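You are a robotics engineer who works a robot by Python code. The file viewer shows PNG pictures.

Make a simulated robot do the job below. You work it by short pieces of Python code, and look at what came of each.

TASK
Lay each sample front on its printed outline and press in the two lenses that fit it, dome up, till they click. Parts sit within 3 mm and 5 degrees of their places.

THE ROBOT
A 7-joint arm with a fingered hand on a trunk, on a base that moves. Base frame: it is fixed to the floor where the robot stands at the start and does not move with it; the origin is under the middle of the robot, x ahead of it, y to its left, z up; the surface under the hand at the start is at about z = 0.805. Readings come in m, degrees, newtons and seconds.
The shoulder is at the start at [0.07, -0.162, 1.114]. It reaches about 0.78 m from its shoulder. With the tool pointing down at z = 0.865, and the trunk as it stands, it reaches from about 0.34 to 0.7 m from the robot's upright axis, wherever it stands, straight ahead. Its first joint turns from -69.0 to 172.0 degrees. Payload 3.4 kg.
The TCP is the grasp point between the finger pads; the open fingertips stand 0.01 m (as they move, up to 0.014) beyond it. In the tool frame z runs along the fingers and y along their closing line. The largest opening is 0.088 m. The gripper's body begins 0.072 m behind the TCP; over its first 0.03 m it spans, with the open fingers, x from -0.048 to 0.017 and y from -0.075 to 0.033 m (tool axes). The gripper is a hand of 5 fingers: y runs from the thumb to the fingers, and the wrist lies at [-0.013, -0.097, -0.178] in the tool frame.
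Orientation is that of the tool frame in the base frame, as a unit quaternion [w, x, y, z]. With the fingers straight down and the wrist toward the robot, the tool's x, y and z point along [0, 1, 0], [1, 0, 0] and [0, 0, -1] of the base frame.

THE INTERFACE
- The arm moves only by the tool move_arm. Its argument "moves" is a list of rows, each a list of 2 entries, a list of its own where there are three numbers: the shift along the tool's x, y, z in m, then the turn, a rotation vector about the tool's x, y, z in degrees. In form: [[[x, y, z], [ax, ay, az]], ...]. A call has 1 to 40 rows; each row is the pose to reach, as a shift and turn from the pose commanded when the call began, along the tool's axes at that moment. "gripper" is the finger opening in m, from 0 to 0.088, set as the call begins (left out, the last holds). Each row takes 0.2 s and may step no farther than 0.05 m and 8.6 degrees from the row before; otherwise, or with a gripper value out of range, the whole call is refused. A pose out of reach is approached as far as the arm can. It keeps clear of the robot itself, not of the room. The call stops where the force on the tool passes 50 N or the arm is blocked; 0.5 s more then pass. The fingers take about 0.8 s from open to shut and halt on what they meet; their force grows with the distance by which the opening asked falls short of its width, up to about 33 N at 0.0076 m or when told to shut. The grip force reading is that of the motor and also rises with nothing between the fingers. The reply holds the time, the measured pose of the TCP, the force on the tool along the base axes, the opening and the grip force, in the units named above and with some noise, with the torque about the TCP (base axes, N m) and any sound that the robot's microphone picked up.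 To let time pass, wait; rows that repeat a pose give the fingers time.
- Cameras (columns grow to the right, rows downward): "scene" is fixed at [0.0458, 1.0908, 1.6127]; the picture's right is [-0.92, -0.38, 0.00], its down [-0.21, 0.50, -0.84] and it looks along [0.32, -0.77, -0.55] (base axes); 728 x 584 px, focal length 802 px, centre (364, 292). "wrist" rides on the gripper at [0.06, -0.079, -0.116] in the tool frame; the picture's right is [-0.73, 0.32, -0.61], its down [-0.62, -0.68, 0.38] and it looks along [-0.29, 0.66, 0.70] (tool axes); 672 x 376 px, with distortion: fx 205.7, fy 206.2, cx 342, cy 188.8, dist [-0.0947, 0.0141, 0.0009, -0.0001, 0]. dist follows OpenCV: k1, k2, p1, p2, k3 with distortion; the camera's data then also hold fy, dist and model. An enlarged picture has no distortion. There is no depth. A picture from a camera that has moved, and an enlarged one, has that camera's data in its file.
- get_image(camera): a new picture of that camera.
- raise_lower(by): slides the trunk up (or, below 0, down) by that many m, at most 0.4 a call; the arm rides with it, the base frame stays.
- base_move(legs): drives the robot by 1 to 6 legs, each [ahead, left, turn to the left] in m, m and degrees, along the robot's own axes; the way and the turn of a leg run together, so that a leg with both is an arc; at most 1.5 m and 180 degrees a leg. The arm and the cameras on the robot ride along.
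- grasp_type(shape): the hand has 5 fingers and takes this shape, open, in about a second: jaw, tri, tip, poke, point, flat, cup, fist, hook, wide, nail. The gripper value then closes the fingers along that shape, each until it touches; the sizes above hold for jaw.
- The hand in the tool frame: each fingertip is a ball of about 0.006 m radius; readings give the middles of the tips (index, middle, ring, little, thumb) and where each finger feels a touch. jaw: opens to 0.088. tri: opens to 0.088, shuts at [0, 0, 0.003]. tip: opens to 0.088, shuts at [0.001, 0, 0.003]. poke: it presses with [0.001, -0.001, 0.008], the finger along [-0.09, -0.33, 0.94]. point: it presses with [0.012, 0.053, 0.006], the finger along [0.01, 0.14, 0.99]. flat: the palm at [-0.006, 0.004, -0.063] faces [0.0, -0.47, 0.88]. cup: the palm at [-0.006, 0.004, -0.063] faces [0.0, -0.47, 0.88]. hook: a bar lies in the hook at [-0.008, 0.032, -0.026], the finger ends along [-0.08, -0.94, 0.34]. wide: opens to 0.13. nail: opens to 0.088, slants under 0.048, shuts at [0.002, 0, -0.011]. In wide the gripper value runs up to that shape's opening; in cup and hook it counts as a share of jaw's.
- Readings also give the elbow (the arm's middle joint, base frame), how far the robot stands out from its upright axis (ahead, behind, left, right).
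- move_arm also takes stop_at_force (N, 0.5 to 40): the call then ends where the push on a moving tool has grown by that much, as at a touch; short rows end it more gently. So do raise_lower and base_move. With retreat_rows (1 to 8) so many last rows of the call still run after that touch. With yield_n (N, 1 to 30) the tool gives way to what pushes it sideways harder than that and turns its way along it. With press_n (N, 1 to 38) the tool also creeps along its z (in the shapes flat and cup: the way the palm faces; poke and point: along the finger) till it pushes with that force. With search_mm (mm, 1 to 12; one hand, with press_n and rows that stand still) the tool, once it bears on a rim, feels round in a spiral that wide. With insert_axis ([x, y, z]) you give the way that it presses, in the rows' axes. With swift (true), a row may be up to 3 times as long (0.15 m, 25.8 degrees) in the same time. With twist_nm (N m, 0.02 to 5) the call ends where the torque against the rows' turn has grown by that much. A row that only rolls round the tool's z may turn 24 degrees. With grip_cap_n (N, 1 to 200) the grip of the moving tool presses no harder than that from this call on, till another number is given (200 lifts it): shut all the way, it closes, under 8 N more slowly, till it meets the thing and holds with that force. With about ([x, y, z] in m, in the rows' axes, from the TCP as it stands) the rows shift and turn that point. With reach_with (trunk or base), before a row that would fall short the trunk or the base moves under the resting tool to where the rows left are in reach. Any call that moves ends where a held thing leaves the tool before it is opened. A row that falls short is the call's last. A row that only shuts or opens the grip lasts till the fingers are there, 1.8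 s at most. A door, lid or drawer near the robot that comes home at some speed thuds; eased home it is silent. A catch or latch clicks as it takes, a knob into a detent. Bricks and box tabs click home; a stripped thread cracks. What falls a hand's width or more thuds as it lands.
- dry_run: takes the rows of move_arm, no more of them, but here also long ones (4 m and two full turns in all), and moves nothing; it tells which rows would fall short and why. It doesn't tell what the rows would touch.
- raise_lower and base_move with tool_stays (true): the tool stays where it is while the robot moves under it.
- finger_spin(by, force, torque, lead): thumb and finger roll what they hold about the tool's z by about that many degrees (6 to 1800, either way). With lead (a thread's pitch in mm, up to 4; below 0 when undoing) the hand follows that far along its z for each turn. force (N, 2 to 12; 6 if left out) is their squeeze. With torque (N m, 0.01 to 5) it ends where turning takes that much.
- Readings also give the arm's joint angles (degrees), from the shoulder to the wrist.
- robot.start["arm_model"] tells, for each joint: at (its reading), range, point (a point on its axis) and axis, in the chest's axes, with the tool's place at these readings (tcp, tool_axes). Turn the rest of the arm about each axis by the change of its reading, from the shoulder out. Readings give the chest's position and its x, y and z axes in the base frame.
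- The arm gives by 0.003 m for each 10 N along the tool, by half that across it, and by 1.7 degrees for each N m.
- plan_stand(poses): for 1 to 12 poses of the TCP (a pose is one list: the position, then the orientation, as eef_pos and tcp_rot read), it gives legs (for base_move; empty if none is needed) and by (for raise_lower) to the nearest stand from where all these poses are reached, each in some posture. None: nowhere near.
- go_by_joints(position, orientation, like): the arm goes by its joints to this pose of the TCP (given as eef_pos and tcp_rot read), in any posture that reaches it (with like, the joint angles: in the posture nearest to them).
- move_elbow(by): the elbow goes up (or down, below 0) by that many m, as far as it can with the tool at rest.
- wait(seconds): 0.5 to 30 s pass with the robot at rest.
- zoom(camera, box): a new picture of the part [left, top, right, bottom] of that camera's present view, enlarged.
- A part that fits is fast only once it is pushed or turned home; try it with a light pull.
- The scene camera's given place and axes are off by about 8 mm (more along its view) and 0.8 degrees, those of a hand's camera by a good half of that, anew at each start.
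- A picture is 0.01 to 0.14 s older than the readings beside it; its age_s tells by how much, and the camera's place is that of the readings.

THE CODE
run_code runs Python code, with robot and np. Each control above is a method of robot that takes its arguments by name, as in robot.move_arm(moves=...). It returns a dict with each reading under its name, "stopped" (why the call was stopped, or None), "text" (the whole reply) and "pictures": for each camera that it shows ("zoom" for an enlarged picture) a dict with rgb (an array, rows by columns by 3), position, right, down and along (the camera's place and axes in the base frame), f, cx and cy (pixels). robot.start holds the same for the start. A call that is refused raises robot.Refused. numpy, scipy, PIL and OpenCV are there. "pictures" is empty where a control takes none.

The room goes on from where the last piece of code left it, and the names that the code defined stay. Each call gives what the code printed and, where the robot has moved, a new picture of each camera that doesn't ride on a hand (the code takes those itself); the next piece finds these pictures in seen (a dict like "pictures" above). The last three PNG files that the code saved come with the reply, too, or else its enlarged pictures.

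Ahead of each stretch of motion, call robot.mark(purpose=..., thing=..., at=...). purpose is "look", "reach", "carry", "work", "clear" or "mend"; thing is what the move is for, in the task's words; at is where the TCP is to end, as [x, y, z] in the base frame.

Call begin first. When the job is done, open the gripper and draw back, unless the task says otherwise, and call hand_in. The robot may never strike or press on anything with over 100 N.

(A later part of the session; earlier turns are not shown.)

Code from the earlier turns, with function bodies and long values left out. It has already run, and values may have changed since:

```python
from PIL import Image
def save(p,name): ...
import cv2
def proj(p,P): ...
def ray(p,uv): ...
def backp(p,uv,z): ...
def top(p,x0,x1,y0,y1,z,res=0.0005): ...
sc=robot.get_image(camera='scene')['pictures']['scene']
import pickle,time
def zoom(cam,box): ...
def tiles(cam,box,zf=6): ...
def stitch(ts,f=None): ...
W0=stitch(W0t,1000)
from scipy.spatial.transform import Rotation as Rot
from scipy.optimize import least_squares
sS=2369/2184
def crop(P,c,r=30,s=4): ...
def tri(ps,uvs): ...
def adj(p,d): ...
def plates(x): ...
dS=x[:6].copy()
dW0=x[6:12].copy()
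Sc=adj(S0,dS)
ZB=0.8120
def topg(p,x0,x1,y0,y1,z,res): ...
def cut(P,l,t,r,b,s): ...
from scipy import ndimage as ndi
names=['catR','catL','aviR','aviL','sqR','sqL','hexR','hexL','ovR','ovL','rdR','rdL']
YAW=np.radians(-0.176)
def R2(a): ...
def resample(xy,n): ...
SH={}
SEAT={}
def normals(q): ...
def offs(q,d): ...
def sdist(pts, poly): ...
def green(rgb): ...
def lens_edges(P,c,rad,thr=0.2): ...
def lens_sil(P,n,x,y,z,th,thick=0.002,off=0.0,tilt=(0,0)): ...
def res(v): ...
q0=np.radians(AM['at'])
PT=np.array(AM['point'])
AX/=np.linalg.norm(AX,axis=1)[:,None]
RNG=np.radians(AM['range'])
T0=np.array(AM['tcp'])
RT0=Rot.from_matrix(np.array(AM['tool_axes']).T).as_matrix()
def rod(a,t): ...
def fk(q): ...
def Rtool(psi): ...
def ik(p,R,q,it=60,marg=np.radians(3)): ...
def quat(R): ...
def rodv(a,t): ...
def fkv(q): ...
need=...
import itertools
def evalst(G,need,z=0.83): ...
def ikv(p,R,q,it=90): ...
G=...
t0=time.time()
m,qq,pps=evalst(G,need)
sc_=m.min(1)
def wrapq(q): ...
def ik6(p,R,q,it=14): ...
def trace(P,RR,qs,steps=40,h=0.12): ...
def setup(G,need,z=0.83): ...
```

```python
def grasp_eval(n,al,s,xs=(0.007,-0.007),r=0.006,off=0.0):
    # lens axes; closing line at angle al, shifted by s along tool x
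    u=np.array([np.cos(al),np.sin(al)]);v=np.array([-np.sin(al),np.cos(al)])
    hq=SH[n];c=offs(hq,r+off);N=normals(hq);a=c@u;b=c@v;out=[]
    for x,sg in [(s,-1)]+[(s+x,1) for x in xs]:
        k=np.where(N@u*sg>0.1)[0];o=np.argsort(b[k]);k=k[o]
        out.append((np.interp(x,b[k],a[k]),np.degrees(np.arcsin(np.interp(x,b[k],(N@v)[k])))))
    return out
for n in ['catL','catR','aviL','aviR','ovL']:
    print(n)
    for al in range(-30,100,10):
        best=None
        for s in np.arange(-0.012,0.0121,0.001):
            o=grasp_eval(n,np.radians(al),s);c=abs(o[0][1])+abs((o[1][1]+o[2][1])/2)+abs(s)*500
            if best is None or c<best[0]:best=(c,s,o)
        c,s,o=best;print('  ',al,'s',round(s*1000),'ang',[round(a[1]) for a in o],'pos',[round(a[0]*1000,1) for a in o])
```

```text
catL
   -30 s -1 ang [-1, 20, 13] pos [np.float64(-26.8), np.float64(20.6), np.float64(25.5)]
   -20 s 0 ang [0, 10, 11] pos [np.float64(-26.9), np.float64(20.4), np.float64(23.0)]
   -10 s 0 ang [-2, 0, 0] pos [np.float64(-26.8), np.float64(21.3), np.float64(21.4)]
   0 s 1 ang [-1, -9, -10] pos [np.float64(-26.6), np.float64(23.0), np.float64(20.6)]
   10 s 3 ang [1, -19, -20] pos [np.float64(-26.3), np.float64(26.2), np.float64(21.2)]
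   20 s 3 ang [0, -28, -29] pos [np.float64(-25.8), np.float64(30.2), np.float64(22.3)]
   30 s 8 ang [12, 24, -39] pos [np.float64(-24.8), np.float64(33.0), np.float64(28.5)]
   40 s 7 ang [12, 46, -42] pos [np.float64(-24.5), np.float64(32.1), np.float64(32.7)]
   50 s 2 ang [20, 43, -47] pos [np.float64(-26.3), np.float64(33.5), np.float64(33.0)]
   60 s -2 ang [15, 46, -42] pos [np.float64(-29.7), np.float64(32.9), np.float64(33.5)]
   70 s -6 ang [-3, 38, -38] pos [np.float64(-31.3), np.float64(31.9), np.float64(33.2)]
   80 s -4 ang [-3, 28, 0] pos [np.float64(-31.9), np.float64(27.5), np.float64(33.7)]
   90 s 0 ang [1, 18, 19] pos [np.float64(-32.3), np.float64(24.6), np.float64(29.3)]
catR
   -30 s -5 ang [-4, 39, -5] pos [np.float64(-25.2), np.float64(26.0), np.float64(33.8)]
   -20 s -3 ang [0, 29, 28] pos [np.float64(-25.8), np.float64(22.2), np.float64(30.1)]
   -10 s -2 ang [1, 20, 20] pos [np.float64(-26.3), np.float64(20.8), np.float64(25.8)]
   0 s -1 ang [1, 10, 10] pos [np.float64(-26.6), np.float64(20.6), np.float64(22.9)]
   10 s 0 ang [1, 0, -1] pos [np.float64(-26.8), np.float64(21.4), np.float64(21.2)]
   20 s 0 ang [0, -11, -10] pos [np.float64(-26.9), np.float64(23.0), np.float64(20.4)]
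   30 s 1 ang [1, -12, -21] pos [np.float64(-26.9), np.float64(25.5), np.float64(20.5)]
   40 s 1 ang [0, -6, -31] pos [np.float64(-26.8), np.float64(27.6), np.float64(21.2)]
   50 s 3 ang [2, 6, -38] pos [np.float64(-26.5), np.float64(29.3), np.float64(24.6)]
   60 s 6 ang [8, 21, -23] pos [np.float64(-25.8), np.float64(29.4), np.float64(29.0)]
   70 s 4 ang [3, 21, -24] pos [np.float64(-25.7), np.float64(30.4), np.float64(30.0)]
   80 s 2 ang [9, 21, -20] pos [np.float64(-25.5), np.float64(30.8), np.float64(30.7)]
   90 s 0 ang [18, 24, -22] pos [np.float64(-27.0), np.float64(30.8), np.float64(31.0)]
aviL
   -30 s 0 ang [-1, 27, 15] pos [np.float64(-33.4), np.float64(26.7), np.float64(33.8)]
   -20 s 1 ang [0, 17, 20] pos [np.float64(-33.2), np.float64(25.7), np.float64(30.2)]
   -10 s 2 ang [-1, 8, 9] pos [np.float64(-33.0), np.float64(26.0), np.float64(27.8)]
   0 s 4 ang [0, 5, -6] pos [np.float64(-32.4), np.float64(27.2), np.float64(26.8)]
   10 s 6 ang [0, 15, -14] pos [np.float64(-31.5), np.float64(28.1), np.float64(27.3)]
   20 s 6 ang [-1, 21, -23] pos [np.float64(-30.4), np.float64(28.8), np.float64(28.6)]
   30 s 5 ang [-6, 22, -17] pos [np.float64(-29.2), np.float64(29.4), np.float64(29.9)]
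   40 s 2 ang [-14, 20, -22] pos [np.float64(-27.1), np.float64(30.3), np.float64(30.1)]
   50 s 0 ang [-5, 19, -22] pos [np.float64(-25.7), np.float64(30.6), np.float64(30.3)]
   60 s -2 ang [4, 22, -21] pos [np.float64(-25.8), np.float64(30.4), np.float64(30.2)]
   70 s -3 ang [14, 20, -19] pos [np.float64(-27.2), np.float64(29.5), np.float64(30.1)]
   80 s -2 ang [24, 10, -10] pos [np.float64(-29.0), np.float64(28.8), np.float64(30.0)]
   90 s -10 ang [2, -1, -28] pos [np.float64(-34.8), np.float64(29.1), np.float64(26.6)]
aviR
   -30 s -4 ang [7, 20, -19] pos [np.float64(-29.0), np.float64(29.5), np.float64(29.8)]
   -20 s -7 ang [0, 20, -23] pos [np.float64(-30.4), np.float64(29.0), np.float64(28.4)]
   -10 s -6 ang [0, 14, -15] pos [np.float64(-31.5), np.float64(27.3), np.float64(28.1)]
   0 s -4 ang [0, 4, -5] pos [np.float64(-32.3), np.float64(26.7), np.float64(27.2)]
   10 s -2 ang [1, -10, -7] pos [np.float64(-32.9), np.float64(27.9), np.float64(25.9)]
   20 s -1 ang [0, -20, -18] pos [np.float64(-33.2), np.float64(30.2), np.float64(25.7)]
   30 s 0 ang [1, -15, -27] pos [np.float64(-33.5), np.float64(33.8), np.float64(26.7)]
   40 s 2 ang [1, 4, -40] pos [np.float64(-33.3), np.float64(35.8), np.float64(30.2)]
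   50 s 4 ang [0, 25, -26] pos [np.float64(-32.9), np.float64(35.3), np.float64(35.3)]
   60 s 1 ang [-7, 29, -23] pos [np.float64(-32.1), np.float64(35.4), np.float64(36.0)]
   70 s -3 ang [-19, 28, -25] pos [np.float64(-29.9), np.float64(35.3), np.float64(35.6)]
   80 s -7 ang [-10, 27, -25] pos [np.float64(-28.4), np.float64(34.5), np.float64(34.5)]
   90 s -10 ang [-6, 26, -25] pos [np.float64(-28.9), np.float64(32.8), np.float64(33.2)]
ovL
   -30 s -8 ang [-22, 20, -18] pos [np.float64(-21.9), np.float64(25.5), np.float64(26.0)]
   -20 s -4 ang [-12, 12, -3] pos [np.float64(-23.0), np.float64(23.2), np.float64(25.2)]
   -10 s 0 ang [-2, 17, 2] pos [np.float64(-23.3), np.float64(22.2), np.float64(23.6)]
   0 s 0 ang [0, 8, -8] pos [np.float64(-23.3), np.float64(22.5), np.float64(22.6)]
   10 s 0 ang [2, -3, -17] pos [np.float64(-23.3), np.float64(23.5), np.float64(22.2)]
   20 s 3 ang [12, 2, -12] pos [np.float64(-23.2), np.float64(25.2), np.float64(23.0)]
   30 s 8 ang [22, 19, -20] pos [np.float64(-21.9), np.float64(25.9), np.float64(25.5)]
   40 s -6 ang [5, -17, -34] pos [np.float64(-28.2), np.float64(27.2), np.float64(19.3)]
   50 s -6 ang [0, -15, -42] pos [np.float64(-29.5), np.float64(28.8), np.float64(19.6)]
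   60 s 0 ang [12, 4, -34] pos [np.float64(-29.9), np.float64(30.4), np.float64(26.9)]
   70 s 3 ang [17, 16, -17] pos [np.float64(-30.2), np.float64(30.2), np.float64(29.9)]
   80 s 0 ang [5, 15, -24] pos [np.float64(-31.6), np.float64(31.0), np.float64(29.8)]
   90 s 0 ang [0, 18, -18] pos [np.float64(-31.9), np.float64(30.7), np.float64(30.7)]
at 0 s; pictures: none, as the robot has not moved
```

```python
needL=[(0.2946,0.135,10),(0.295,0.206,-10),(0.294,0.30,0),(0.294,0.38,0),(0.375,0.373,0),(0.456,0.371,10),(0.4655,0.023,-20),(0.381,0.025,-14),(0.303,0.024,20),(0.302,-0.051,15),(0.3035,-0.128,18),(0.298,-0.204,-25),(0.465,-0.2,-20)]
needF=[(0.65,0.235,0),(0.65,-0.04,0),(0.294,0.206,0),(0.294,0.378,0),(0.375,0.306,0),(0.456,0.371,0)]
def score(G,need,z=0.835):
    P,RR=setup(G,need,z);w,mg,el=trace(P,RR,np.radians([80,40,-110,90,50,-50,80]),steps=16,h=0.15)
    mm=mg.min(2);mm[(w[...,2]>np.radians(-50))]=-50
    k=mm.argmax(1);i=np.arange(len(k))
    return mm[i,k].reshape(len(G),-1),np.degrees(w[i,k]).reshape(len(G),-1,7),el[i,k].reshape(len(G),-1,3)
rng=np.random.default_rng(0)
def cem(need,lo,hi,n=250,it=4):
    lo=np.array(lo,float);hi=np.array(hi,float);G=rng.uniform(lo,hi,(n*2,4));best=None
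    for _ in range(it):
        s=score(G,need)[0];v=s.min(1)+0.05*np.minimum(s,30).mean(1)
        v-=1000*np.maximum(0,0.30-np.hypot(G[:,0]-0.27,G[:,1]-0.39))
        o=np.argsort(-v)[:20]
        if best is None or v[o[0]]>best[0]:best=(v[o[0]],G[o[0]].copy(),s[o[0]])
        G=np.clip(rng.multivariate_normal(G[o].mean(0),np.cov(G[o].T),n),lo,hi)
    return best
t0=time.time()
for nm,nd in (('L',needL),('F',needF),('both',needL+needF[:2])):
    b=cem(nd,[-0.35,-0.05,-30,-0.1],[0.03,0.55,70,0.3]);print(nm,b[1].round(3),b[2].round(0),time.time()-t0)
```

```text
L [-0.171  0.261 -2.793 -0.091] [18. 16. 21. 16. 18. 18. 26. 22. 27. 33. 34. 25. 35.] 26.29055428504944
F [-0.069  0.007 39.457 -0.1  ] [23. 22. 11. 11. 11. 13.] 42.451857566833496
both [ 0.03   0.211 24.794  0.287] [22.  5.  7.  7. 10. 22. 25. 22. 39. 33.  8.  8. 22. 26. 19.] 80.30071759223938
at 0 s; pictures: none, as the robot has not moved
```

```python
t0=time.time()
for nm,nd in (('both',needL+needF[:2]),('L',needL),('F',needF)):
    b=cem(nd,[-0.3,-0.05,-30,-0.3],[0.03,0.45,60,0.05]);print(nm,b[1].round(3),b[2].round(0),time.time()-t0)
    s,w,el=score([b[1]],nd)
    if nm=='both':
        for i,n_ in enumerate(nd):print(n_,w[0,i].round(0),el[0,i].round(2))
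```

```text
both [-0.081  0.192 14.521  0.05 ] [ 0.  1.  7.  9. 13. 23. 17. 11.  4. 10. 22. 21. 44. 11. 36.] 28.620279788970947
(0.2946, 0.135, 10) [  95.   44. -144.  144.   14.  -79.  127.] [ 0.3  -0.36 -0.  ]
(0.295, 0.206, -10) [ 102.   10. -145.  135.   43.  -80.  164.] [ 0.37 -0.2   0.04]
(0.294, 0.3, 0) [ 104.   -4. -140.  123.   50.  -72.  156.] [ 0.37 -0.12  0.05]
(0.294, 0.38, 0) [ 101.  -12. -133.  107.   59.  -72.  146.] [ 0.37 -0.08  0.04]
(0.375, 0.373, 0) [  99.   -4. -134.   96.   58.  -65.  132.] [ 0.37 -0.12  0.03]
(0.456, 0.371, 10) [  91.    6. -123.   82.   52.  -58.  103.] [ 0.38 -0.17 -0.01]
(0.4655, 0.023, -20) [  95.   58. -130.  110.   37.  -63.  111.] [ 0.25 -0.41 -0.  ]
(0.381, 0.025, -14) [  94.   67. -133.  129.   25.  -70.  114.] [ 0.21 -0.44 -0.01]
(0.303, 0.024, 20) [ 11.  87. -53. 140.  15. -50.  75.] [ 0.09 -0.47 -0.03]
(0.302, -0.051, 15) [  96.  104. -135.  134.   24.  -39.   60.] [ 0.02 -0.47 -0.03]
(0.3035, -0.128, 18) [  87.  112. -123.  122.   53.  -24.   26.] [-0.02 -0.46 -0.01]
(0.298, -0.204, -25) [  88.  114. -124.  123.   26.  -45.   81.] [-0.04 -0.45 -0.01]
(0.465, -0.2, -20) [  73.   86. -103.   91.   48.  -37.   68.] [ 0.11 -0.47 -0.02]
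(0.65, 0.235, 0) [  76.    3. -101.   13.   76.  -41.   38.] [ 0.37 -0.15 -0.08]
(0.65, -0.04, 0) [  78.   42. -108.   38.   95.  -31.   16.] [ 0.31 -0.35 -0.06]
L [-0.152  0.299 -7.329 -0.041] [18. 15. 18. 16. 18. 20. 29. 26. 30. 37. 39. 35. 24.] 55.74748659133911
F [-0.083  0.039 32.787 -0.118] [22. 26. 12. 12. 14. 14.] 70.77485227584839
at 0 s; pictures: none, as the robot has not moved
```

```python
needF2=[(0.65,0.235,0),(0.65,-0.04,0),(0.294,0.135,0),(0.294,0.206,0),(0.294,0.302,0),(0.294,0.378,0),(0.375,0.306,0),(0.456,0.307,0)]
G=np.array(list(itertools.product([-0.12,-0.09,-0.06,-0.03],[0.1,0.15,0.2,0.25,0.3],[0,10,20,30],[-0.15,-0.1,-0.05,0])))
s=score(G,needF2)[0]
v=np.min([s[:,0],s[:,1],s[:,2:4].max(1),s[:,4:6].max(1),s[:,6],s[:,7]],0)
for i in np.argsort(-v)[:22]:print(G[i],s[i].round(0))
print()
G=np.array(list(itertools.product([-0.22,-0.19,-0.16,-0.13],[0.15,0.2,0.25,0.3],[0,10,20],[-0.15,-0.1,-0.05,0])))
s=score(G,needL)[0]
for i in np.argsort(-s.min(1))[:14]:print(G[i],s[i].round(0))
```

```text
[-0.03  0.1  10.   -0.15] [19. 27. -3. 10.  9.  0. 14. 16.]
[-0.06  0.1  20.    0.  ] [30. 36. -2.  8. 10.  4. 13. 17.]
[-0.06  0.15 10.    0.  ] [20. 39. -2.  8.  9.  4. 14. 19.]
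[-0.06  0.1  20.   -0.05] [27. 33. -6.  7. 11.  6. 15. 15.]
[-0.06  0.1  20.   -0.15] [21. 26. -6.  7. 17.  8. 18. 17.]
[-0.03  0.15  0.   -0.15] [12. 31. -5.  6. 10. -0. 13. 15.]
[-0.03  0.1  10.   -0.1 ] [21. 29. -5.  9.  6. -2. 11. 15.]
[-0.06  0.1  20.   -0.1 ] [25. 29. -7.  6. 14.  8. 15. 18.]
[-0.03  0.15  0.   -0.1 ] [13. 33. -6.  5.  7. -3. 12. 14.]
[-0.09  0.15 20.    0.  ] [23. 42. -3.  5. 11. 10. 14. 17.]
[-0.06  0.15 10.   -0.05] [24. 36. -6.  4. 12.  4. 18. 18.]
[-0.06  0.15 10.   -0.15] [23. 29. -6.  4. 16.  8. 20. 20.]
[-0.03  0.1  10.   -0.05] [21. 32. -3. 10.  4. -3. 10. 15.]
[-0.09  0.1  30.    0.  ] [32. 40. -4.  4. 10. 12. 12. 15.]
[-0.03  0.15  0.   -0.05] [12. 35. -5.  6.  4. -4.  9. 13.]
[-0.03  0.15 10.    0.  ] [29. 37. -7.  4.  6. -0. 13. 16.]
[-0.03  0.1  20.    0.  ] [28. 36. -5.  4.  6.  2. 12. 14.]
[-0.09  0.1  30.   -0.05] [29. 34. -8.  4. 11. 14. 11. 16.]
[-0.09  0.1  30.   -0.15] [22. 25. -8.  4. 15. 16. 13. 15.]
[-0.03  0.1  20.   -0.05] [ 24.  30. -10.   4.   9.   4.  15.  17.]
[-0.06  0.1  30.    0.  ] [28. 37. -8.  4. 10. 11. 11. 14.]
[-0.03  0.1  20.   -0.15] [ 21.  23. -10.   3.  15.   6.  17.  17.]

[-0.19  0.25  0.   -0.15] [21. 19. 23. 18. 18. 16. 23. 20. 27. 26. 26. 16. 29.]
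[-0.19  0.25  0.   -0.1 ] [20. 16. 20. 17. 19. 17. 25. 22. 28. 31. 32. 23. 33.]
[-0.19  0.25  0.   -0.05] [21. 15. 19. 17. 19. 16. 27. 25. 29. 35. 39. 30. 33.]
[-0.16  0.3   0.   -0.15] [15. 15. 22. 23. 22. 27. 22. 20. 26. 22. 21. 15. 29.]
[-0.19  0.25  0.    0.  ] [24. 15. 18. 15. 18. 14. 31. 26. 32. 38. 45. 36. 25.]
[-0.22  0.2  10.   -0.1 ] [21. 14. 17. 19. 20. 16. 22. 20. 27. 28. 29. 16. 32.]
[-0.16  0.25  0.   -0.05] [14. 14. 19. 14. 19. 21. 26. 21. 22. 28. 38. 27. 38.]
[-0.22  0.25 10.   -0.05] [22. 14. 17. 18. 22. 28. 28. 25. 31. 37. 38. 31. 19.]
[-0.22  0.2  10.   -0.05] [21. 13. 18. 18. 21. 15. 26. 21. 28. 32. 38. 24. 37.]
[-0.22  0.25 10.   -0.1 ] [21. 13. 18. 19. 21. 28. 25. 20. 29. 28. 29. 23. 24.]
[-0.19  0.2  10.   -0.1 ] [15. 13. 19. 18. 21. 22. 22. 16. 20. 24. 32. 20. 31.]
[-0.16  0.3   0.   -0.1 ] [14. 13. 19. 20. 23. 28. 26. 21. 26. 30. 29. 23. 33.]
[-0.16  0.25  0.   -0.1 ] [13. 16. 20. 16. 18. 21. 22. 21. 21. 27. 30. 19. 33.]
[-0.19  0.25 10.   -0.15] [15. 13. 19. 19. 20. 25. 20. 16. 20. 19. 23. 16. 28.]
at 0 s; pictures: none, as the robot has not moved
```

```python
ZF=0.8237
FR={'hex':((435,964),(687,666)),'sq':((207,891),(445,612)),'rd':((514,545),(713,330)),'cat':((732,613),(936,369)),'ov':((972,326),(1144,123)),'avi':((762,278),(945,80))}
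rows=[]
RIV={}
for k,(a,b) in FR.items():
    ims=[];RIV[k]=[]
    for c in (a,b):
        X=backp(Sc,np.array(c)*sS,ZF)[0]
        im,f=topg(Sc,X[0]-0.008,X[0]+0.008,X[1]-0.008,X[1]+0.008,ZF,0.0001)
        g=im.astype(np.float32).min(2);d=cv2.GaussianBlur(g,(0,0),4)-cv2.GaussianBlur(g,(0,0),12)
        # pair of rivets about 4 mm apart along x
        best=None
        sc2=np.minimum(np.roll(d,20,0),np.roll(d,-20,0))[55:105,55:105];iy,ix=np.unravel_index(sc2.argmax(),sc2.shape);iy+=55;ix+=55
        pp=[]
        for s_ in (-20,20):
            sub=d[iy+s_-8:iy+s_+9,ix-8:ix+9];jy,jx=np.unravel_index(sub.argmax(),sub.shape);pp.append((ix-8+jx,iy+s_-8+jy))
        im=cv2.resize(im,None,fx=1.5,fy=1.5)
        for p_ in pp: cv2.circle(im,(int(p_[0]*1.5),int(p_[1]*1.5)),2,(0,255,0),-1)
        ims.append(im[:236,:236]);RIV[k].append(f(np.array(pp)))
    rows.append(np.vstack(ims));r=np.array(RIV[k]);cL,cR=r.mean(1)
    print(k,((cL+cR)/2).round(4),'len',round(np.linalg.norm(cL-cR)*1000,1),'yaw',round(np.degrees(np.arctan2(-(cL-cR)[0],(cL-cR)[1])),2),(np.linalg.norm(r[:,0]-r[:,1],axis=1)*1000).round(1))
Image.fromarray(np.hstack(rows)).save('a.png')
imb,fb=topg(Sc,0.25,0.50,0.085,0.425,ZB,0.0002)
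Image.fromarray(imb).save('b.png')
```

```text
hex [0.5852 0.2643] len 142.1 yaw -0.11 [3.9 3.7]
sq [0.6616 0.2652] len 134.4 yaw 2.04 [3.8 3.5]
rd [0.6621 0.0949] len 128.3 yaw -0.08 [3.9 3.8]
cat [0.5847 0.0954] len 142.2 yaw -0.13 [3.8 3.5]
ov [ 0.5839 -0.0734] len 141.9 yaw -0.48 [3.9 5.2]
avi [ 0.6618 -0.0743] len 142.5 yaw -0.14 [3.8 3.7]
at 0 s; pictures: a.png, b.png
```

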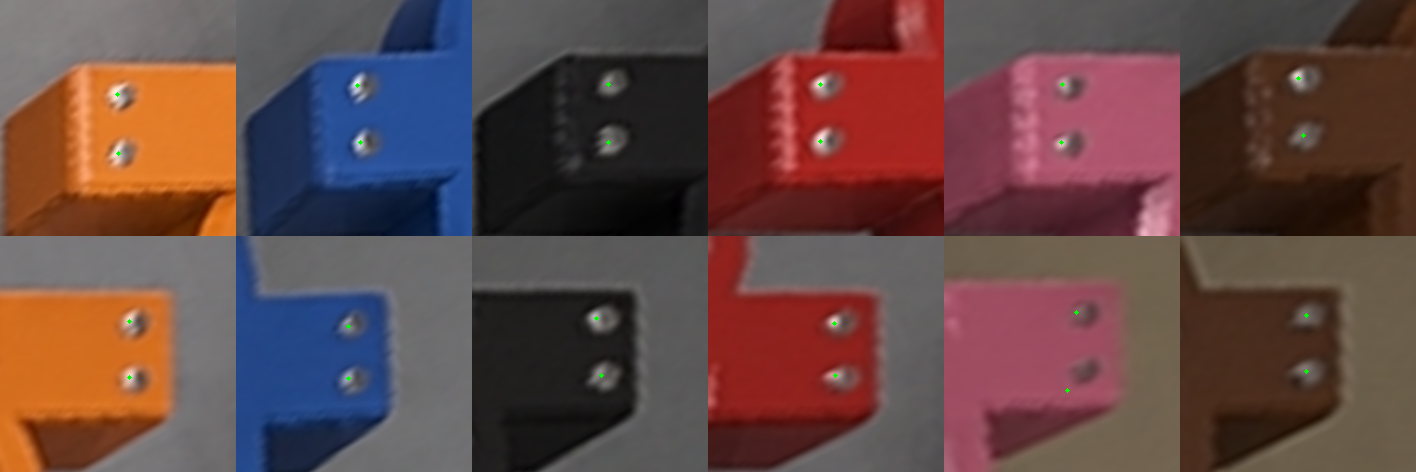

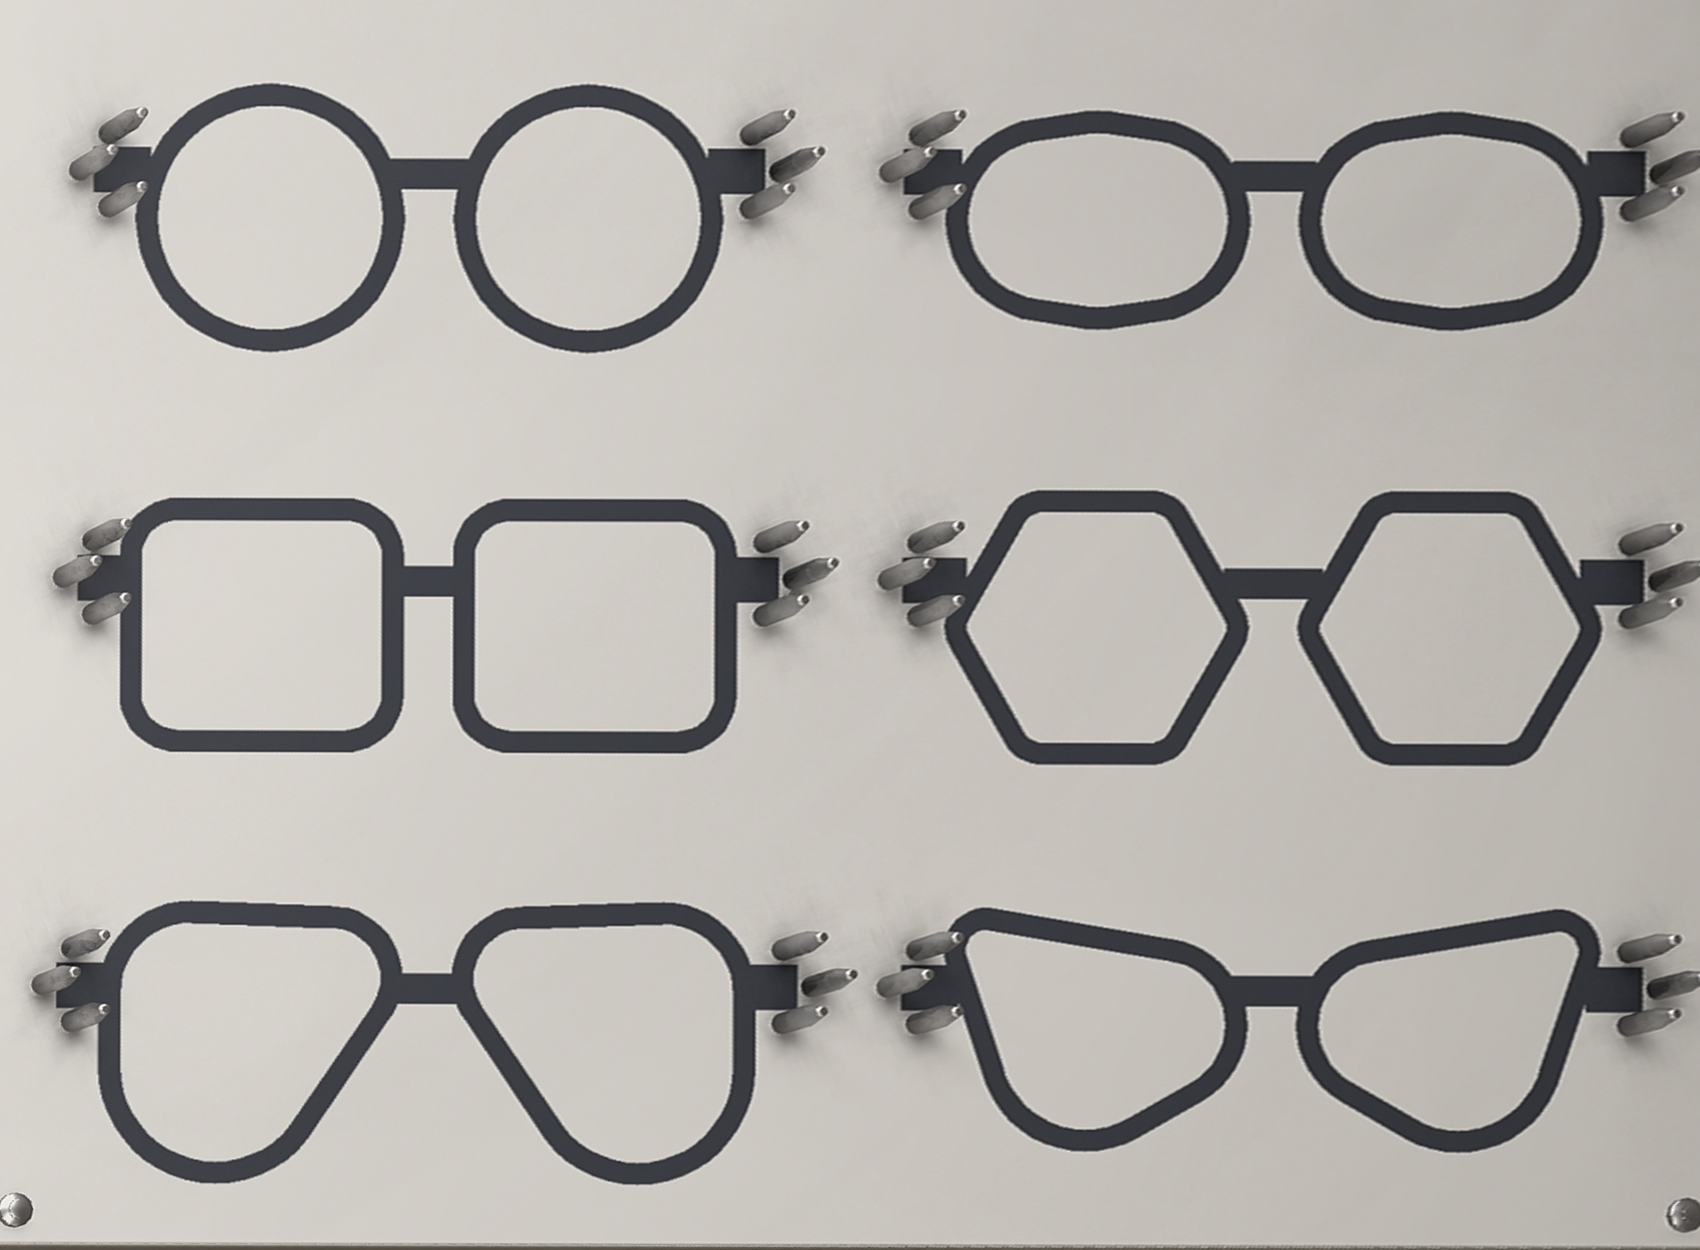

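```python
FP={'hex':(0.5852,0.2641,-0.11),'sq':(0.6616,0.2650,2.04),'rd':(0.6621,0.0947,-0.08),'cat':(0.5847,0.0952,-0.13),'ov':(0.5842,-0.0739,-0.13),'avi':(0.6618,-0.0744,-0.14)}
FP={k:np.array([v[0],v[1],np.radians(v[2])]) for k,v in FP.items()}
FT={k:np.array([x_,(SEAT[k+'L'][1]+SEAT[k+'R'][1])/2,YAW]) for k,x_ in dict(rd=0.4659,ov=0.4654,sq=0.3843,hex=0.3838,avi=0.3028,cat=0.3023).items()}
RIMLOC={n:R2(-YAW)@(SEAT[n][:2]-FT[n[:-1]][:2]) for n in names}
def leg_to(cur,goal):
    th0=np.radians(cur[2]);dth=np.radians(goal[2]-cur[2]);d=R2(-th0)@(np.array(goal[:2])-np.array(cur[:2]))
    V=np.eye(2) if abs(dth)<1e-4 else np.array([[np.sin(dth),-(1-np.cos(dth))],[1-np.cos(dth),np.sin(dth)]])/dth
    a=np.linalg.solve(V,d);return [float(a[0]),float(a[1]),float(np.degrees(dth))]
robot.mark(purpose='reach',thing='hexagonal sample front',at=[0.576,0.229,0.824])
r=robot.grasp_type(shape='tri');print(r['text'])
r=robot.base_move(legs=[leg_to(r['robot x, y, heading'],(-0.07,0.14,15))]);print(r['text'])
cur=r
```

```text
clock: 0.9
eef_pos: [0.448, 0.09, 1.0678]
tcp_rot: [-0.001, 0.707, 0.707, 0.001]
ft_force: [1.0, 0.2, 0.5]
torque: [-0.04, -0.01, 0.04]
finger_gap: 0.0864
gripper_force: 0.0
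shape: tri
fingertips: [[0.0069, 0.0487, 0.0015], [-0.0071, 0.05, 0.0034], [-0.0208, -0.0074, -0.0419], [-0.0309, -0.0068, -0.0468], [0.0002, -0.0504, 0.0013]]
joint angles: [124.4, 8.8, -99.9, 105.7, 84.7, -80.7, 97.7]
elbow: [0.3305, -0.1794, 1.2865]
trunk travel left (down, up): [-0.6, 0.34]
robot x, y, heading: [-0.0024, -0.002, -0.2]
stands out: [0.512, 0.261, 0.261, 0.261]
chest position: [0.0002, -0.0, 1.1138]
chest axes: [[1.0, 0.0, -0.0008], [0.0, 1.0, 0.0007], [0.0008, -0.0007, 1.0]]
clock: 2.9
eef_pos: [0.342, 0.3425, 1.0685]
tcp_rot: [-0.001, 0.61, 0.792, 0.0]
ft_force: [0.2, 0.1, -1.1]
torque: [0.01, 0.01, -0.04]
finger_gap: 0.0864
gripper_force: 0.1
shape: tri
fingertips: [[0.0069, 0.0487, 0.0015], [-0.0071, 0.05, 0.0034], [-0.0209, -0.0054, -0.0463], [-0.0312, -0.0071, -0.0508], [0.0002, -0.0504, 0.0013]]
joint angles: [124.5, 8.8, -99.9, 105.8, 84.7, -80.8, 97.7]
elbow: [0.296, 0.0488, 1.2863]
trunk travel left (down, up): [-0.6, 0.34]
robot x, y, heading: [-0.0675, 0.1436, 14.9]
stands out: [0.512, 0.261, 0.261, 0.261]
chest position: [-0.0672, 0.1415, 1.1133]
chest axes: [[0.9666, 0.2561, -0.0008], [-0.2561, 0.9666, 0.001], [0.0011, -0.0007, 1.0]]
at 3 s; pictures: scene
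```

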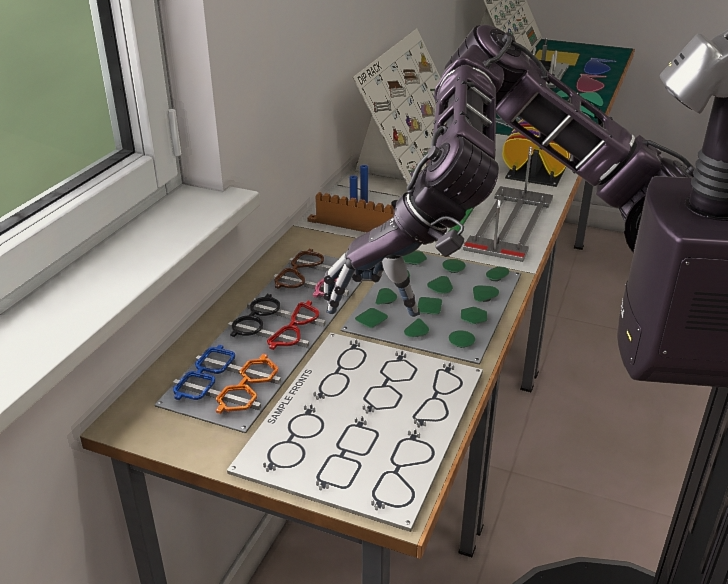

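```python
def Rq(q): return Rot.from_quat([q[1],q[2],q[3],q[0]]).as_matrix()
def camR(p):
    B=np.array([p['right'],p['down'],p['along']]).T;U,_,Vt=np.linalg.svd(B);return U@Vt
def wmosaic(box,zf=3,f=None):
    ts=tiles('wrist',box,zf);P=stitch(ts,f or 206*zf);P['cx']-=0.5;P['cy']-=0.5;return P
def samp(g,uv): return ndi.map_coordinates(g,[uv[...,1],uv[...,0]],order=1,mode='nearest')
def find_edges(P,g,X,N,span,pol=1,minc=15,K=41):
    # search along 3D direction N (m), pol=+1: g rises along N
    ts=np.linspace(-span,span,K);uv=proj(P,X[:,None,:]+ts[None,:,None]*N[:,None,:])
    h,w=g.shape;ok=(uv[...,0].min(1)>3)&(uv[...,0].max(1)<w-4)&(uv[...,1].min(1)>3)&(uv[...,1].max(1)<h-4)&((X-P['position'])@P['along']>0.03)
    v=samp(g,uv);d=ndi.gaussian_filter1d(v,1.5,axis=1,order=1)*pol
    k=np.clip(d.argmax(1),2,K-3);i=np.arange(len(X))
    a,b,c=d[i,k-1],d[i,k],d[i,k+1];kk=k+np.clip(0.5*(a-c)/np.minimum(a-2*b+c,-1e-6),-1,1)
    con=(v[i,np.minimum(k+5,K-1)]-v[i,np.maximum(k-5,0)])*pol
    ok&=(con>minc)&(k>2)&(k<K-3)&(v.min(1)>3)
    t=-span+kk*2*span/(K-1);return proj(P,X+t[:,None]*N),ok,t
def board_model(skip=()):
    X=[];N=[]
    for n in names:
        if n[:-1] in skip: continue
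        q=SH[n][::3]@R2(YAW).T+SEAT[n][:2];nn=normals(SH[n])[::3]@R2(YAW).T
        X.append(q);N.append(-nn)
        keep=np.abs(q[:,0]+nn[:,0]*0.0042-FT[n[:-1]][0])>0.010
        X.append((q+nn*RIMW)[keep]);N.append(nn[keep])
    X=np.vstack(X);N=np.vstack(N);return np.c_[X,np.full(len(X),ZB)],np.c_[N,np.zeros(len(N))]
RIMW=0.0042
def gray(P): return P['rgb'].astype(np.float32).mean(2)
X,N=board_model();uv,ok,t=find_edges(Sc,gray(Sc),X,N,0.0015);print(ok.mean(),np.percentile(t[ok]*1000,[5,25,50,75,95]))
def edge_res(P,X,N,uv):
    u=proj(P,X);T=np.cross(N,[0,0,1.]);tt=proj(P,X+T*1e-4)-u;tt/=np.linalg.norm(tt,axis=1)[:,None]
    d=uv-u;return d[:,0]*tt[:,1]-d[:,1]*tt[:,0]
def loc_board(P,d0,skip=(),spans=(0.004,0.002,0.001),extra=None):
    X,N=board_model(skip);g=gray(P);d=np.array(d0,float)
    for sp in spans:
        uv,ok,t=find_edges(adj(P,d),g,X,N,sp,minc=30)
        o=least_squares(lambda v:np.r_[edge_res(adj(P,v),X[ok],N[ok],uv[ok]),(v-d0)/[.01,.01,.01,.02,.02,.02]],d,x_scale=1e-3,loss='cauchy',f_scale=1.0 if sp>0.0015 else 0.4);d=o.x
    return d,ok.sum(),np.median(np.abs(o.fun))
dW0b,n_,e_=loc_board(W0,dW0);print(dW0*1000,dW0b*1000,n_,e_)
W1=wmosaic([60,60,480,376],2.5);save(W1,'W1.png')
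d1,n_,e_=loc_board(W1,dW0);print(d1*1000,n_,e_)
Image.fromarray(W1['rgb']).resize((W1['rgb'].shape[1]*2//3,W1['rgb'].shape[0]*2//3)).save('a.png')
```

```text
1.0 [-0.1128082  -0.06128336 -0.01308126  0.26906452  0.37807934]
[-0.49998131  0.00344989 -1.41615787 -2.10512911 -1.61942323  4.99180834] [ 0.24047022 -0.3208834  -1.65674099 -1.42517574 -0.17191982  5.03707381] 890 0.45693923516001067
[ 0.06846077 -0.18161739 -1.67355779 -2.40800054 -1.25108858  1.64754105] 968 0.2138511664789002
at 3 s; pictures: W1.png, a.png
```

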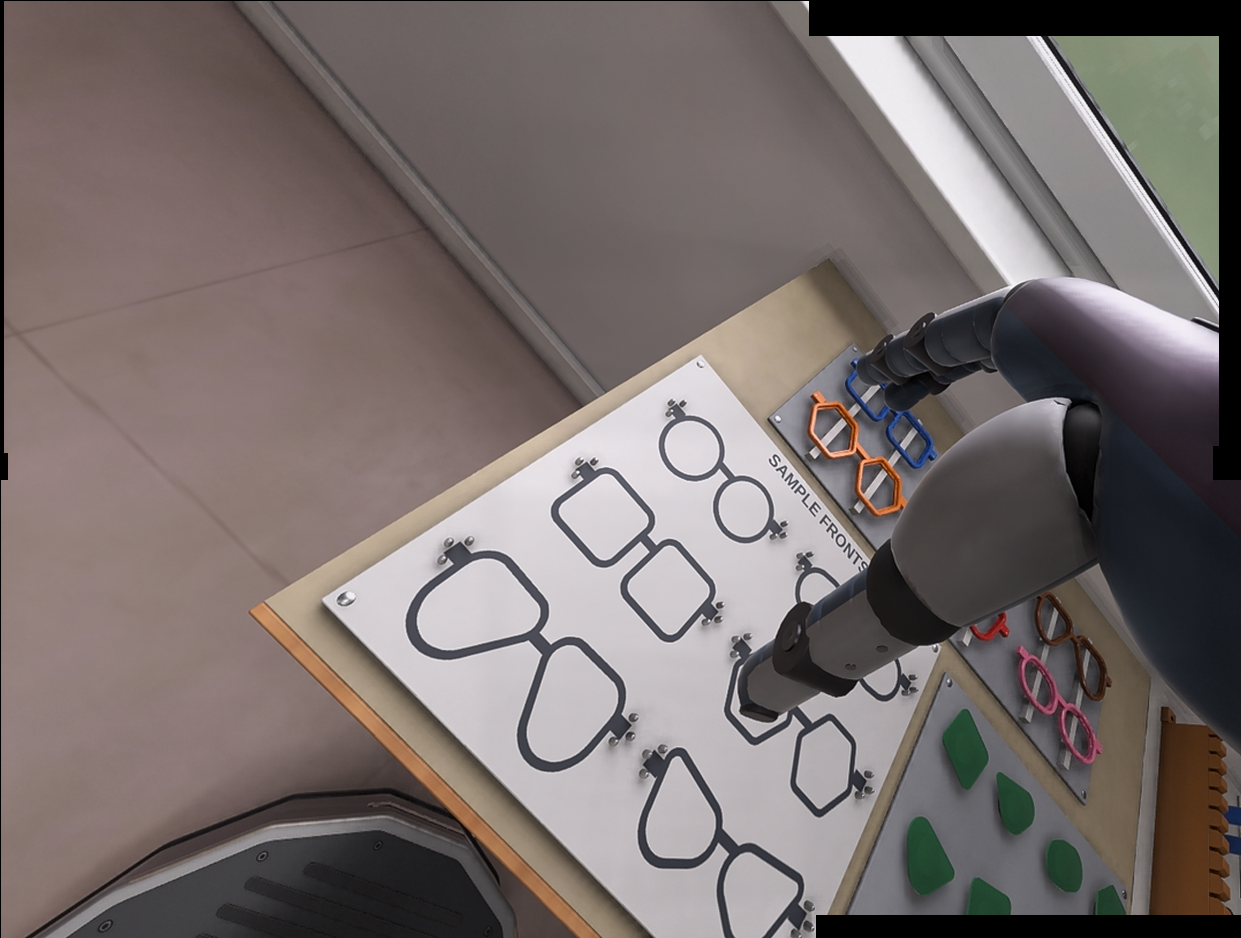

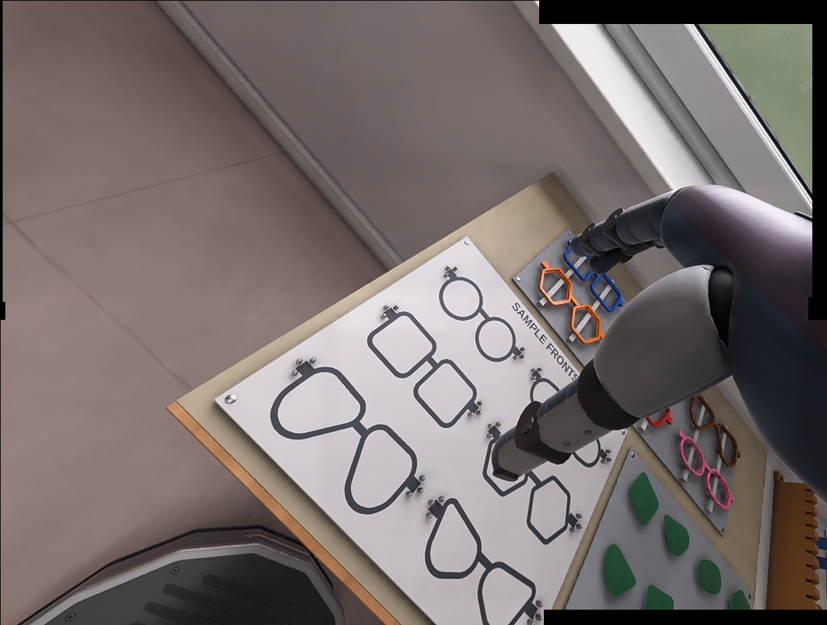

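```python
RIMW=0.0045
def fixc(z): z=dict(z);z['cx']-=0.5;z['cy']-=0.5;return z
def zoom_at(cam,X,zf=6,d=None):
    base=SCN if cam=='scene' else robot.get_image(camera='wrist')['pictures']['wrist']
    W,H=(728,584) if cam=='scene' else (672,376)
    c=proj(base,X);tw,th=W/zf,H/zf
    l=np.clip(c[0]-tw/2,0,W-tw);t=np.clip(c[1]-th/2,0,H-th)
    z=fixc(zoom(cam,[l,t,l+tw,t+th]))
    return adj(z,dS) if cam=='scene' else (adj(z,d) if d is not None else z)
SCN=adj(sc,dS)
def tipsW(r): return np.array(r['eef_pos'])+np.array(r['fingertips'])@Rq(r['tcp_rot']).T
def draw_balls(P,Xs,rad=0.006,s=1):
    im=cv2.resize(P['rgb'],None,fx=s,fy=s,interpolation=cv2.INTER_CUBIC)
    for X in Xs:
        v=X-P['position'];v/=np.linalg.norm(v);a=np.cross(v,[0,0,1]);a/=np.linalg.norm(a);b=np.cross(v,a)
        t=np.linspace(0,2*np.pi,40);uv=(proj(P,X+rad*(np.cos(t)[:,None]*a+np.sin(t)[:,None]*b))+0.5)*s-0.5
        cv2.polylines(im,[np.round(uv*16).astype(np.int32)],True,(255,255,0),1,cv2.LINE_AA,4)
    return im
T=tipsW(cur)
za=zoom_at('scene',T[0]);zb=zoom_at('scene',T[4])
def around(P,X,im,r,s): 
    c=(proj(P,X)+0.5)*s;return cv2.getRectSubPix(im,(2*r,2*r),(float(c[0]),float(c[1])))
wa=zoom_at('wrist',T[0],6,d1);wb=zoom_at('wrist',T[4],6,d1)
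top_=np.hstack([around(za,T[0]+[0,0,.008],draw_balls(za,T,s=3),300,3),around(zb,T[4]+[0,0,.008],draw_balls(zb,T,s=3),300,3)])
bot_=np.hstack([around(wa,T[0],draw_balls(wa,T,s=2),300,2),around(wb,T[4],draw_balls(wb,T,s=2),300,2)])
Image.fromarray(np.vstack([top_,bot_])).save('a.png')
```

```text
at 3 s; pictures: a.png
```

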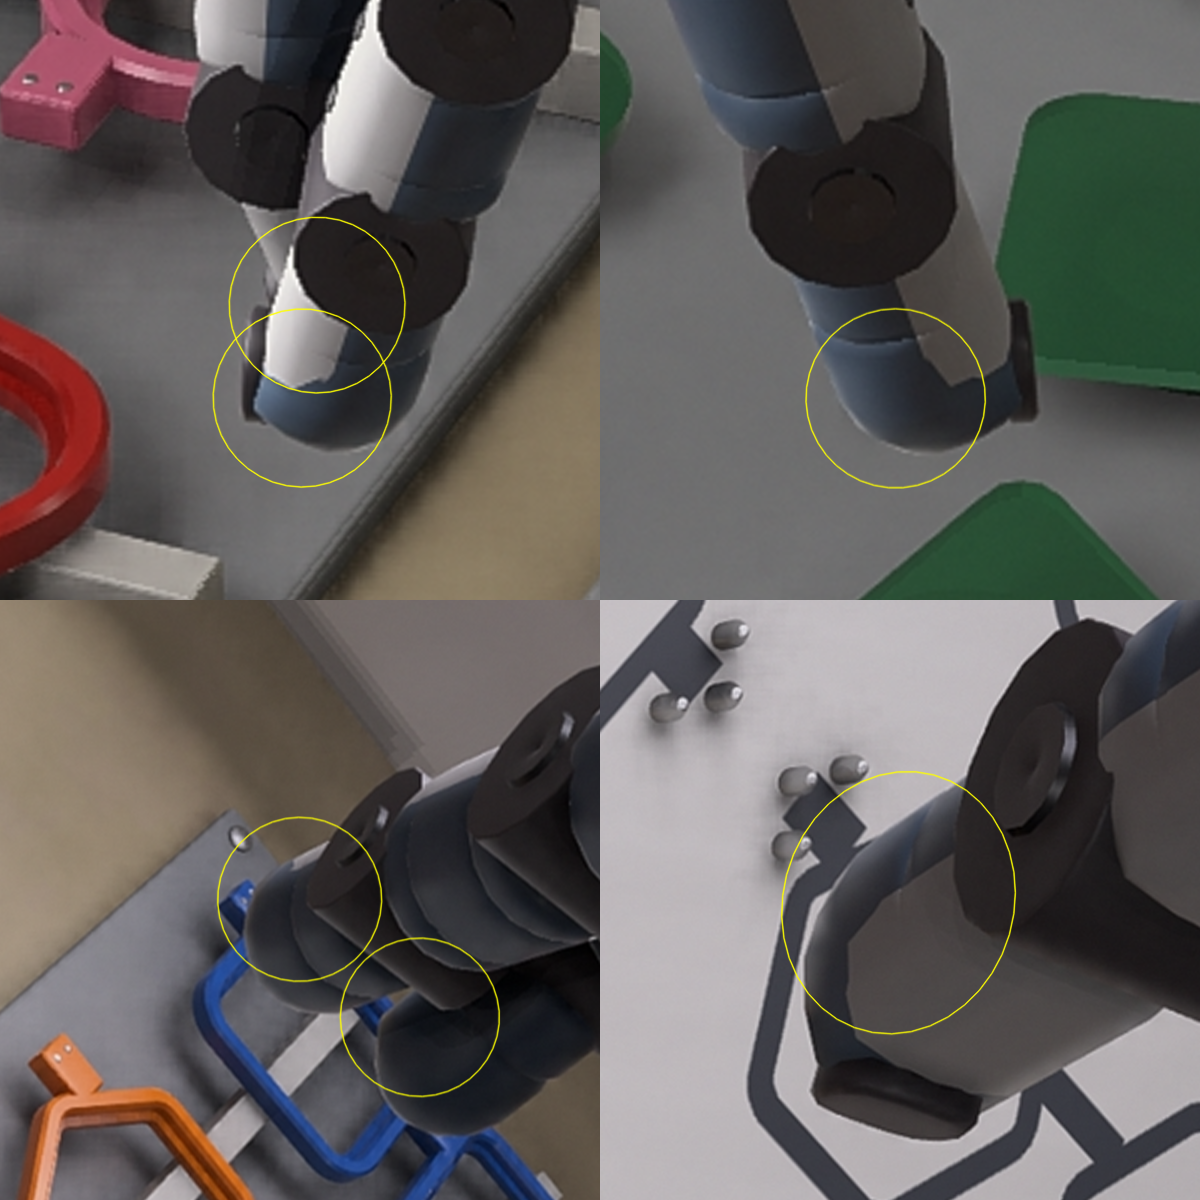

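```python
def unc(P,X,pt,c0,s): return proj(P,X)+(np.array(pt)-np.array(c0))/s
u1=unc(za,T[0],(343,364),(302,398),3);u2=unc(wa,T[0],(325,930),(300,899),2)
X,e=tri([za,wa],[u1,u2]);print((X-T[0])*1000,e[0]*2000)
u1=unc(zb,T[4],(927,360),(896,398),3);u2=unc(wb,T[4],(925,970),(899,902),2)
X,e=tri([zb,wb],[u1,u2]);print((X-T[4])*1000,e[0]*2000)
```

```text
[-1.87585051 -2.63614365  1.61985506] [ 0.03756709 -0.01807603  0.04731987]
[-1.54483425 -2.56766832  1.70849158] [-0.57908409 -0.0607085  -0.17372213]
at 3 s; pictures: none, as the robot has not moved
```

```python
DEL=np.array([-0.0017,-0.0026,0.00165])   # map = base + DEL
print(cur['tcp_rot'],cur['eef_pos'])
def pose(r=None):
    r=r or cur;return np.array(r['eef_pos'],float)+DEL,Rq(r['tcp_rot'])
def yaw_of(R): return np.arctan2(R[1,1]-R[0,0],R[0,1]+R[1,0])
def fillet(pts,rad):
    pts=[np.array(p,float) for p in pts];out=[pts[0]]
    for a,b,c in zip(pts,pts[1:],pts[2:]):
        la,lc=np.linalg.norm(a-b),np.linalg.norm(c-b)
        if la<1e-6 or lc<1e-6: continue
        p=b+(a-b)/la*min(rad,la*(0.75 if a is pts[0] else 0.5));q=b+(c-b)/lc*min(rad,lc*(0.75 if c is pts[-1] else 0.5))
        for t in np.linspace(0,1,15): out.append((1-t)**2*p+2*t*(1-t)*b+t*t*q)
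    out.append(pts[-1]);return np.array(out)
def plan(wps,R1,vmax=0.044,acc=0.014,v0=0.006,v1=0.004,rad=0.05,p0=None,R0=None,rot=(0.0,1.0),nmin=1):
    if p0 is None: p0,R0=pose()
    C=fillet([p0]+list(wps),rad);s=np.r_[0,np.cumsum(np.linalg.norm(np.diff(C,axis=0),axis=1))];L=max(s[-1],1e-9)
    rv=Rot.from_matrix(R0.T@R1).as_rotvec();ang=np.degrees(np.linalg.norm(rv))
    for n in range(nmin,41):
        i=np.arange(n);v=np.minimum(vmax,np.minimum(v0+acc*i,v1+acc*(n-1-i)))
        if v.sum()<L: continue
        u=np.cumsum(v)/v.sum();w=np.clip((u-rot[0])/(rot[1]-rot[0]),0,1)
        if np.diff(np.r_[0,w]).max()*ang<=8.0: break
    P=np.stack([np.interp(u*L,s,C[:,k]) for k in range(3)],1)
    return [[[float(a) for a in R0.T@(p-p0)],[float(a) for a in np.degrees(rv*ww)]] for p,ww in zip(P,w)]
LOG=[]
def show(r):
    p,R=pose(r);tl=np.degrees(Rot.from_matrix(R@Rtool(yaw_of(R)).T).as_rotvec())
    print(f"t={r['clock']} map p={p.round(4)} yaw={np.degrees(yaw_of(R)):.2f} tilt={tl[:2].round(2)} F={r['ft_force']} gap={r['finger_gap']} gf={r['gripper_force']} stopped={r['stopped']}")
    ft=np.array(r['fingertips'])[[0,1,4]]*1000;print('   tips',ft.round(1).tolist(),'q',r['joint angles'])
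    known=('clock','eef_pos','tcp_rot','ft_force','torque','finger_gap','gripper_force','shape','fingertips','joint angles','elbow','trunk travel','robot x','stands out','chest')
    for l in r['text'].split('\n'):
        if not l.startswith(known): print('   >',l)
def mv(rows,**kw):
    global cur
    cur=robot.move_arm(moves=rows,**kw);LOG.append({k:v for k,v in cur.items() if k!='pictures'});show(cur);return cur
def mark(purpose,thing,P): robot.mark(purpose=purpose,thing=thing,at=[round(float(a),4) for a in np.array(P)-DEL])
def rimpos(n,fp): return fp[:2]+R2(fp[2])@RIMLOC[n]
g=rimpos('hexR',FP['hex']);print(g)
rows=plan([[g[0]-0.01,g[1],0.90],[g[0],g[1],0.852]],Rtool(FP['hex'][2]))
print(len(rows));d=robot.dry_run(moves=rows);print(d['text'])
```

```text
[-0.001, 0.61, 0.792, 0.0] [0.342, 0.3425, 1.0685]
[0.57580087 0.22878311]
12
every row is in reach
fingertips at the last pose, as now bent (base frame): [[0.626, 0.239, 0.848], [0.627, 0.225, 0.847], [0.571, 0.211, 0.896], [0.569, 0.201, 0.901], [0.527, 0.232, 0.849]]
at 3 s; pictures: scene
```

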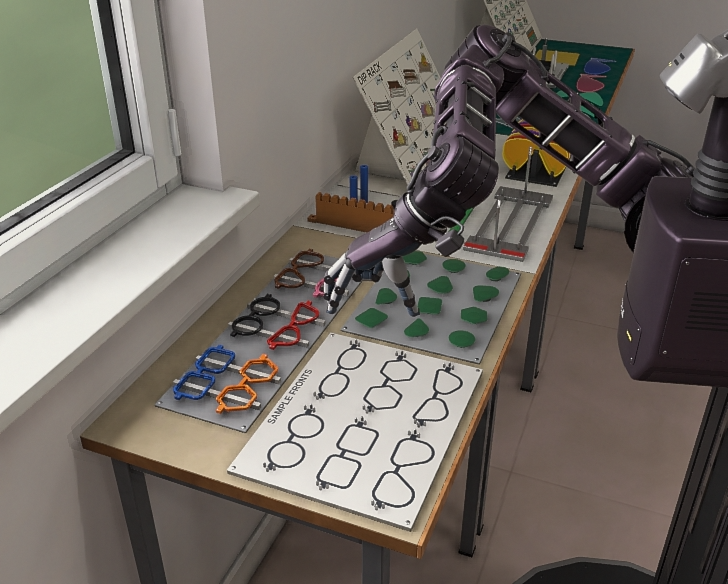

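```python
mark('reach','hexagonal sample front',[g[0],g[1],0.828])
mv(rows,gripper=0.064)
wi=robot.get_image(camera='wrist')['pictures']['wrist'];Image.fromarray(wi['rgb']).resize((1008,564),Image.LANCZOS).save('w.png')
p,R=pose();T=tipsW(cur)+DEL
zs=zoom_at('scene',p+[0,0,-0.01]);Image.fromarray(draw_balls(zs,T[[0,1,4]],s=1.5)).save('a.png')
```

```text
t=6.6 map p=[0.5735 0.2294 0.8538] yaw=-0.32 tilt=[ 0.08 -0.08] F=[0.1, 0.0, 0.5] gap=0.0615 gf=0.0 stopped=None
   tips [[6.6, 37.6, 3.2], [-7.6, 37.2, 3.7], [0.0, -37.8, 2.0]] q [98.2, 16.2, -123.9, 72.4, 66.3, -53.6, 87.6]
   > joints allow a turn about the tool's z of: [50.0, -40.0]
at 7 s; pictures: scene, w.png, a.png
```

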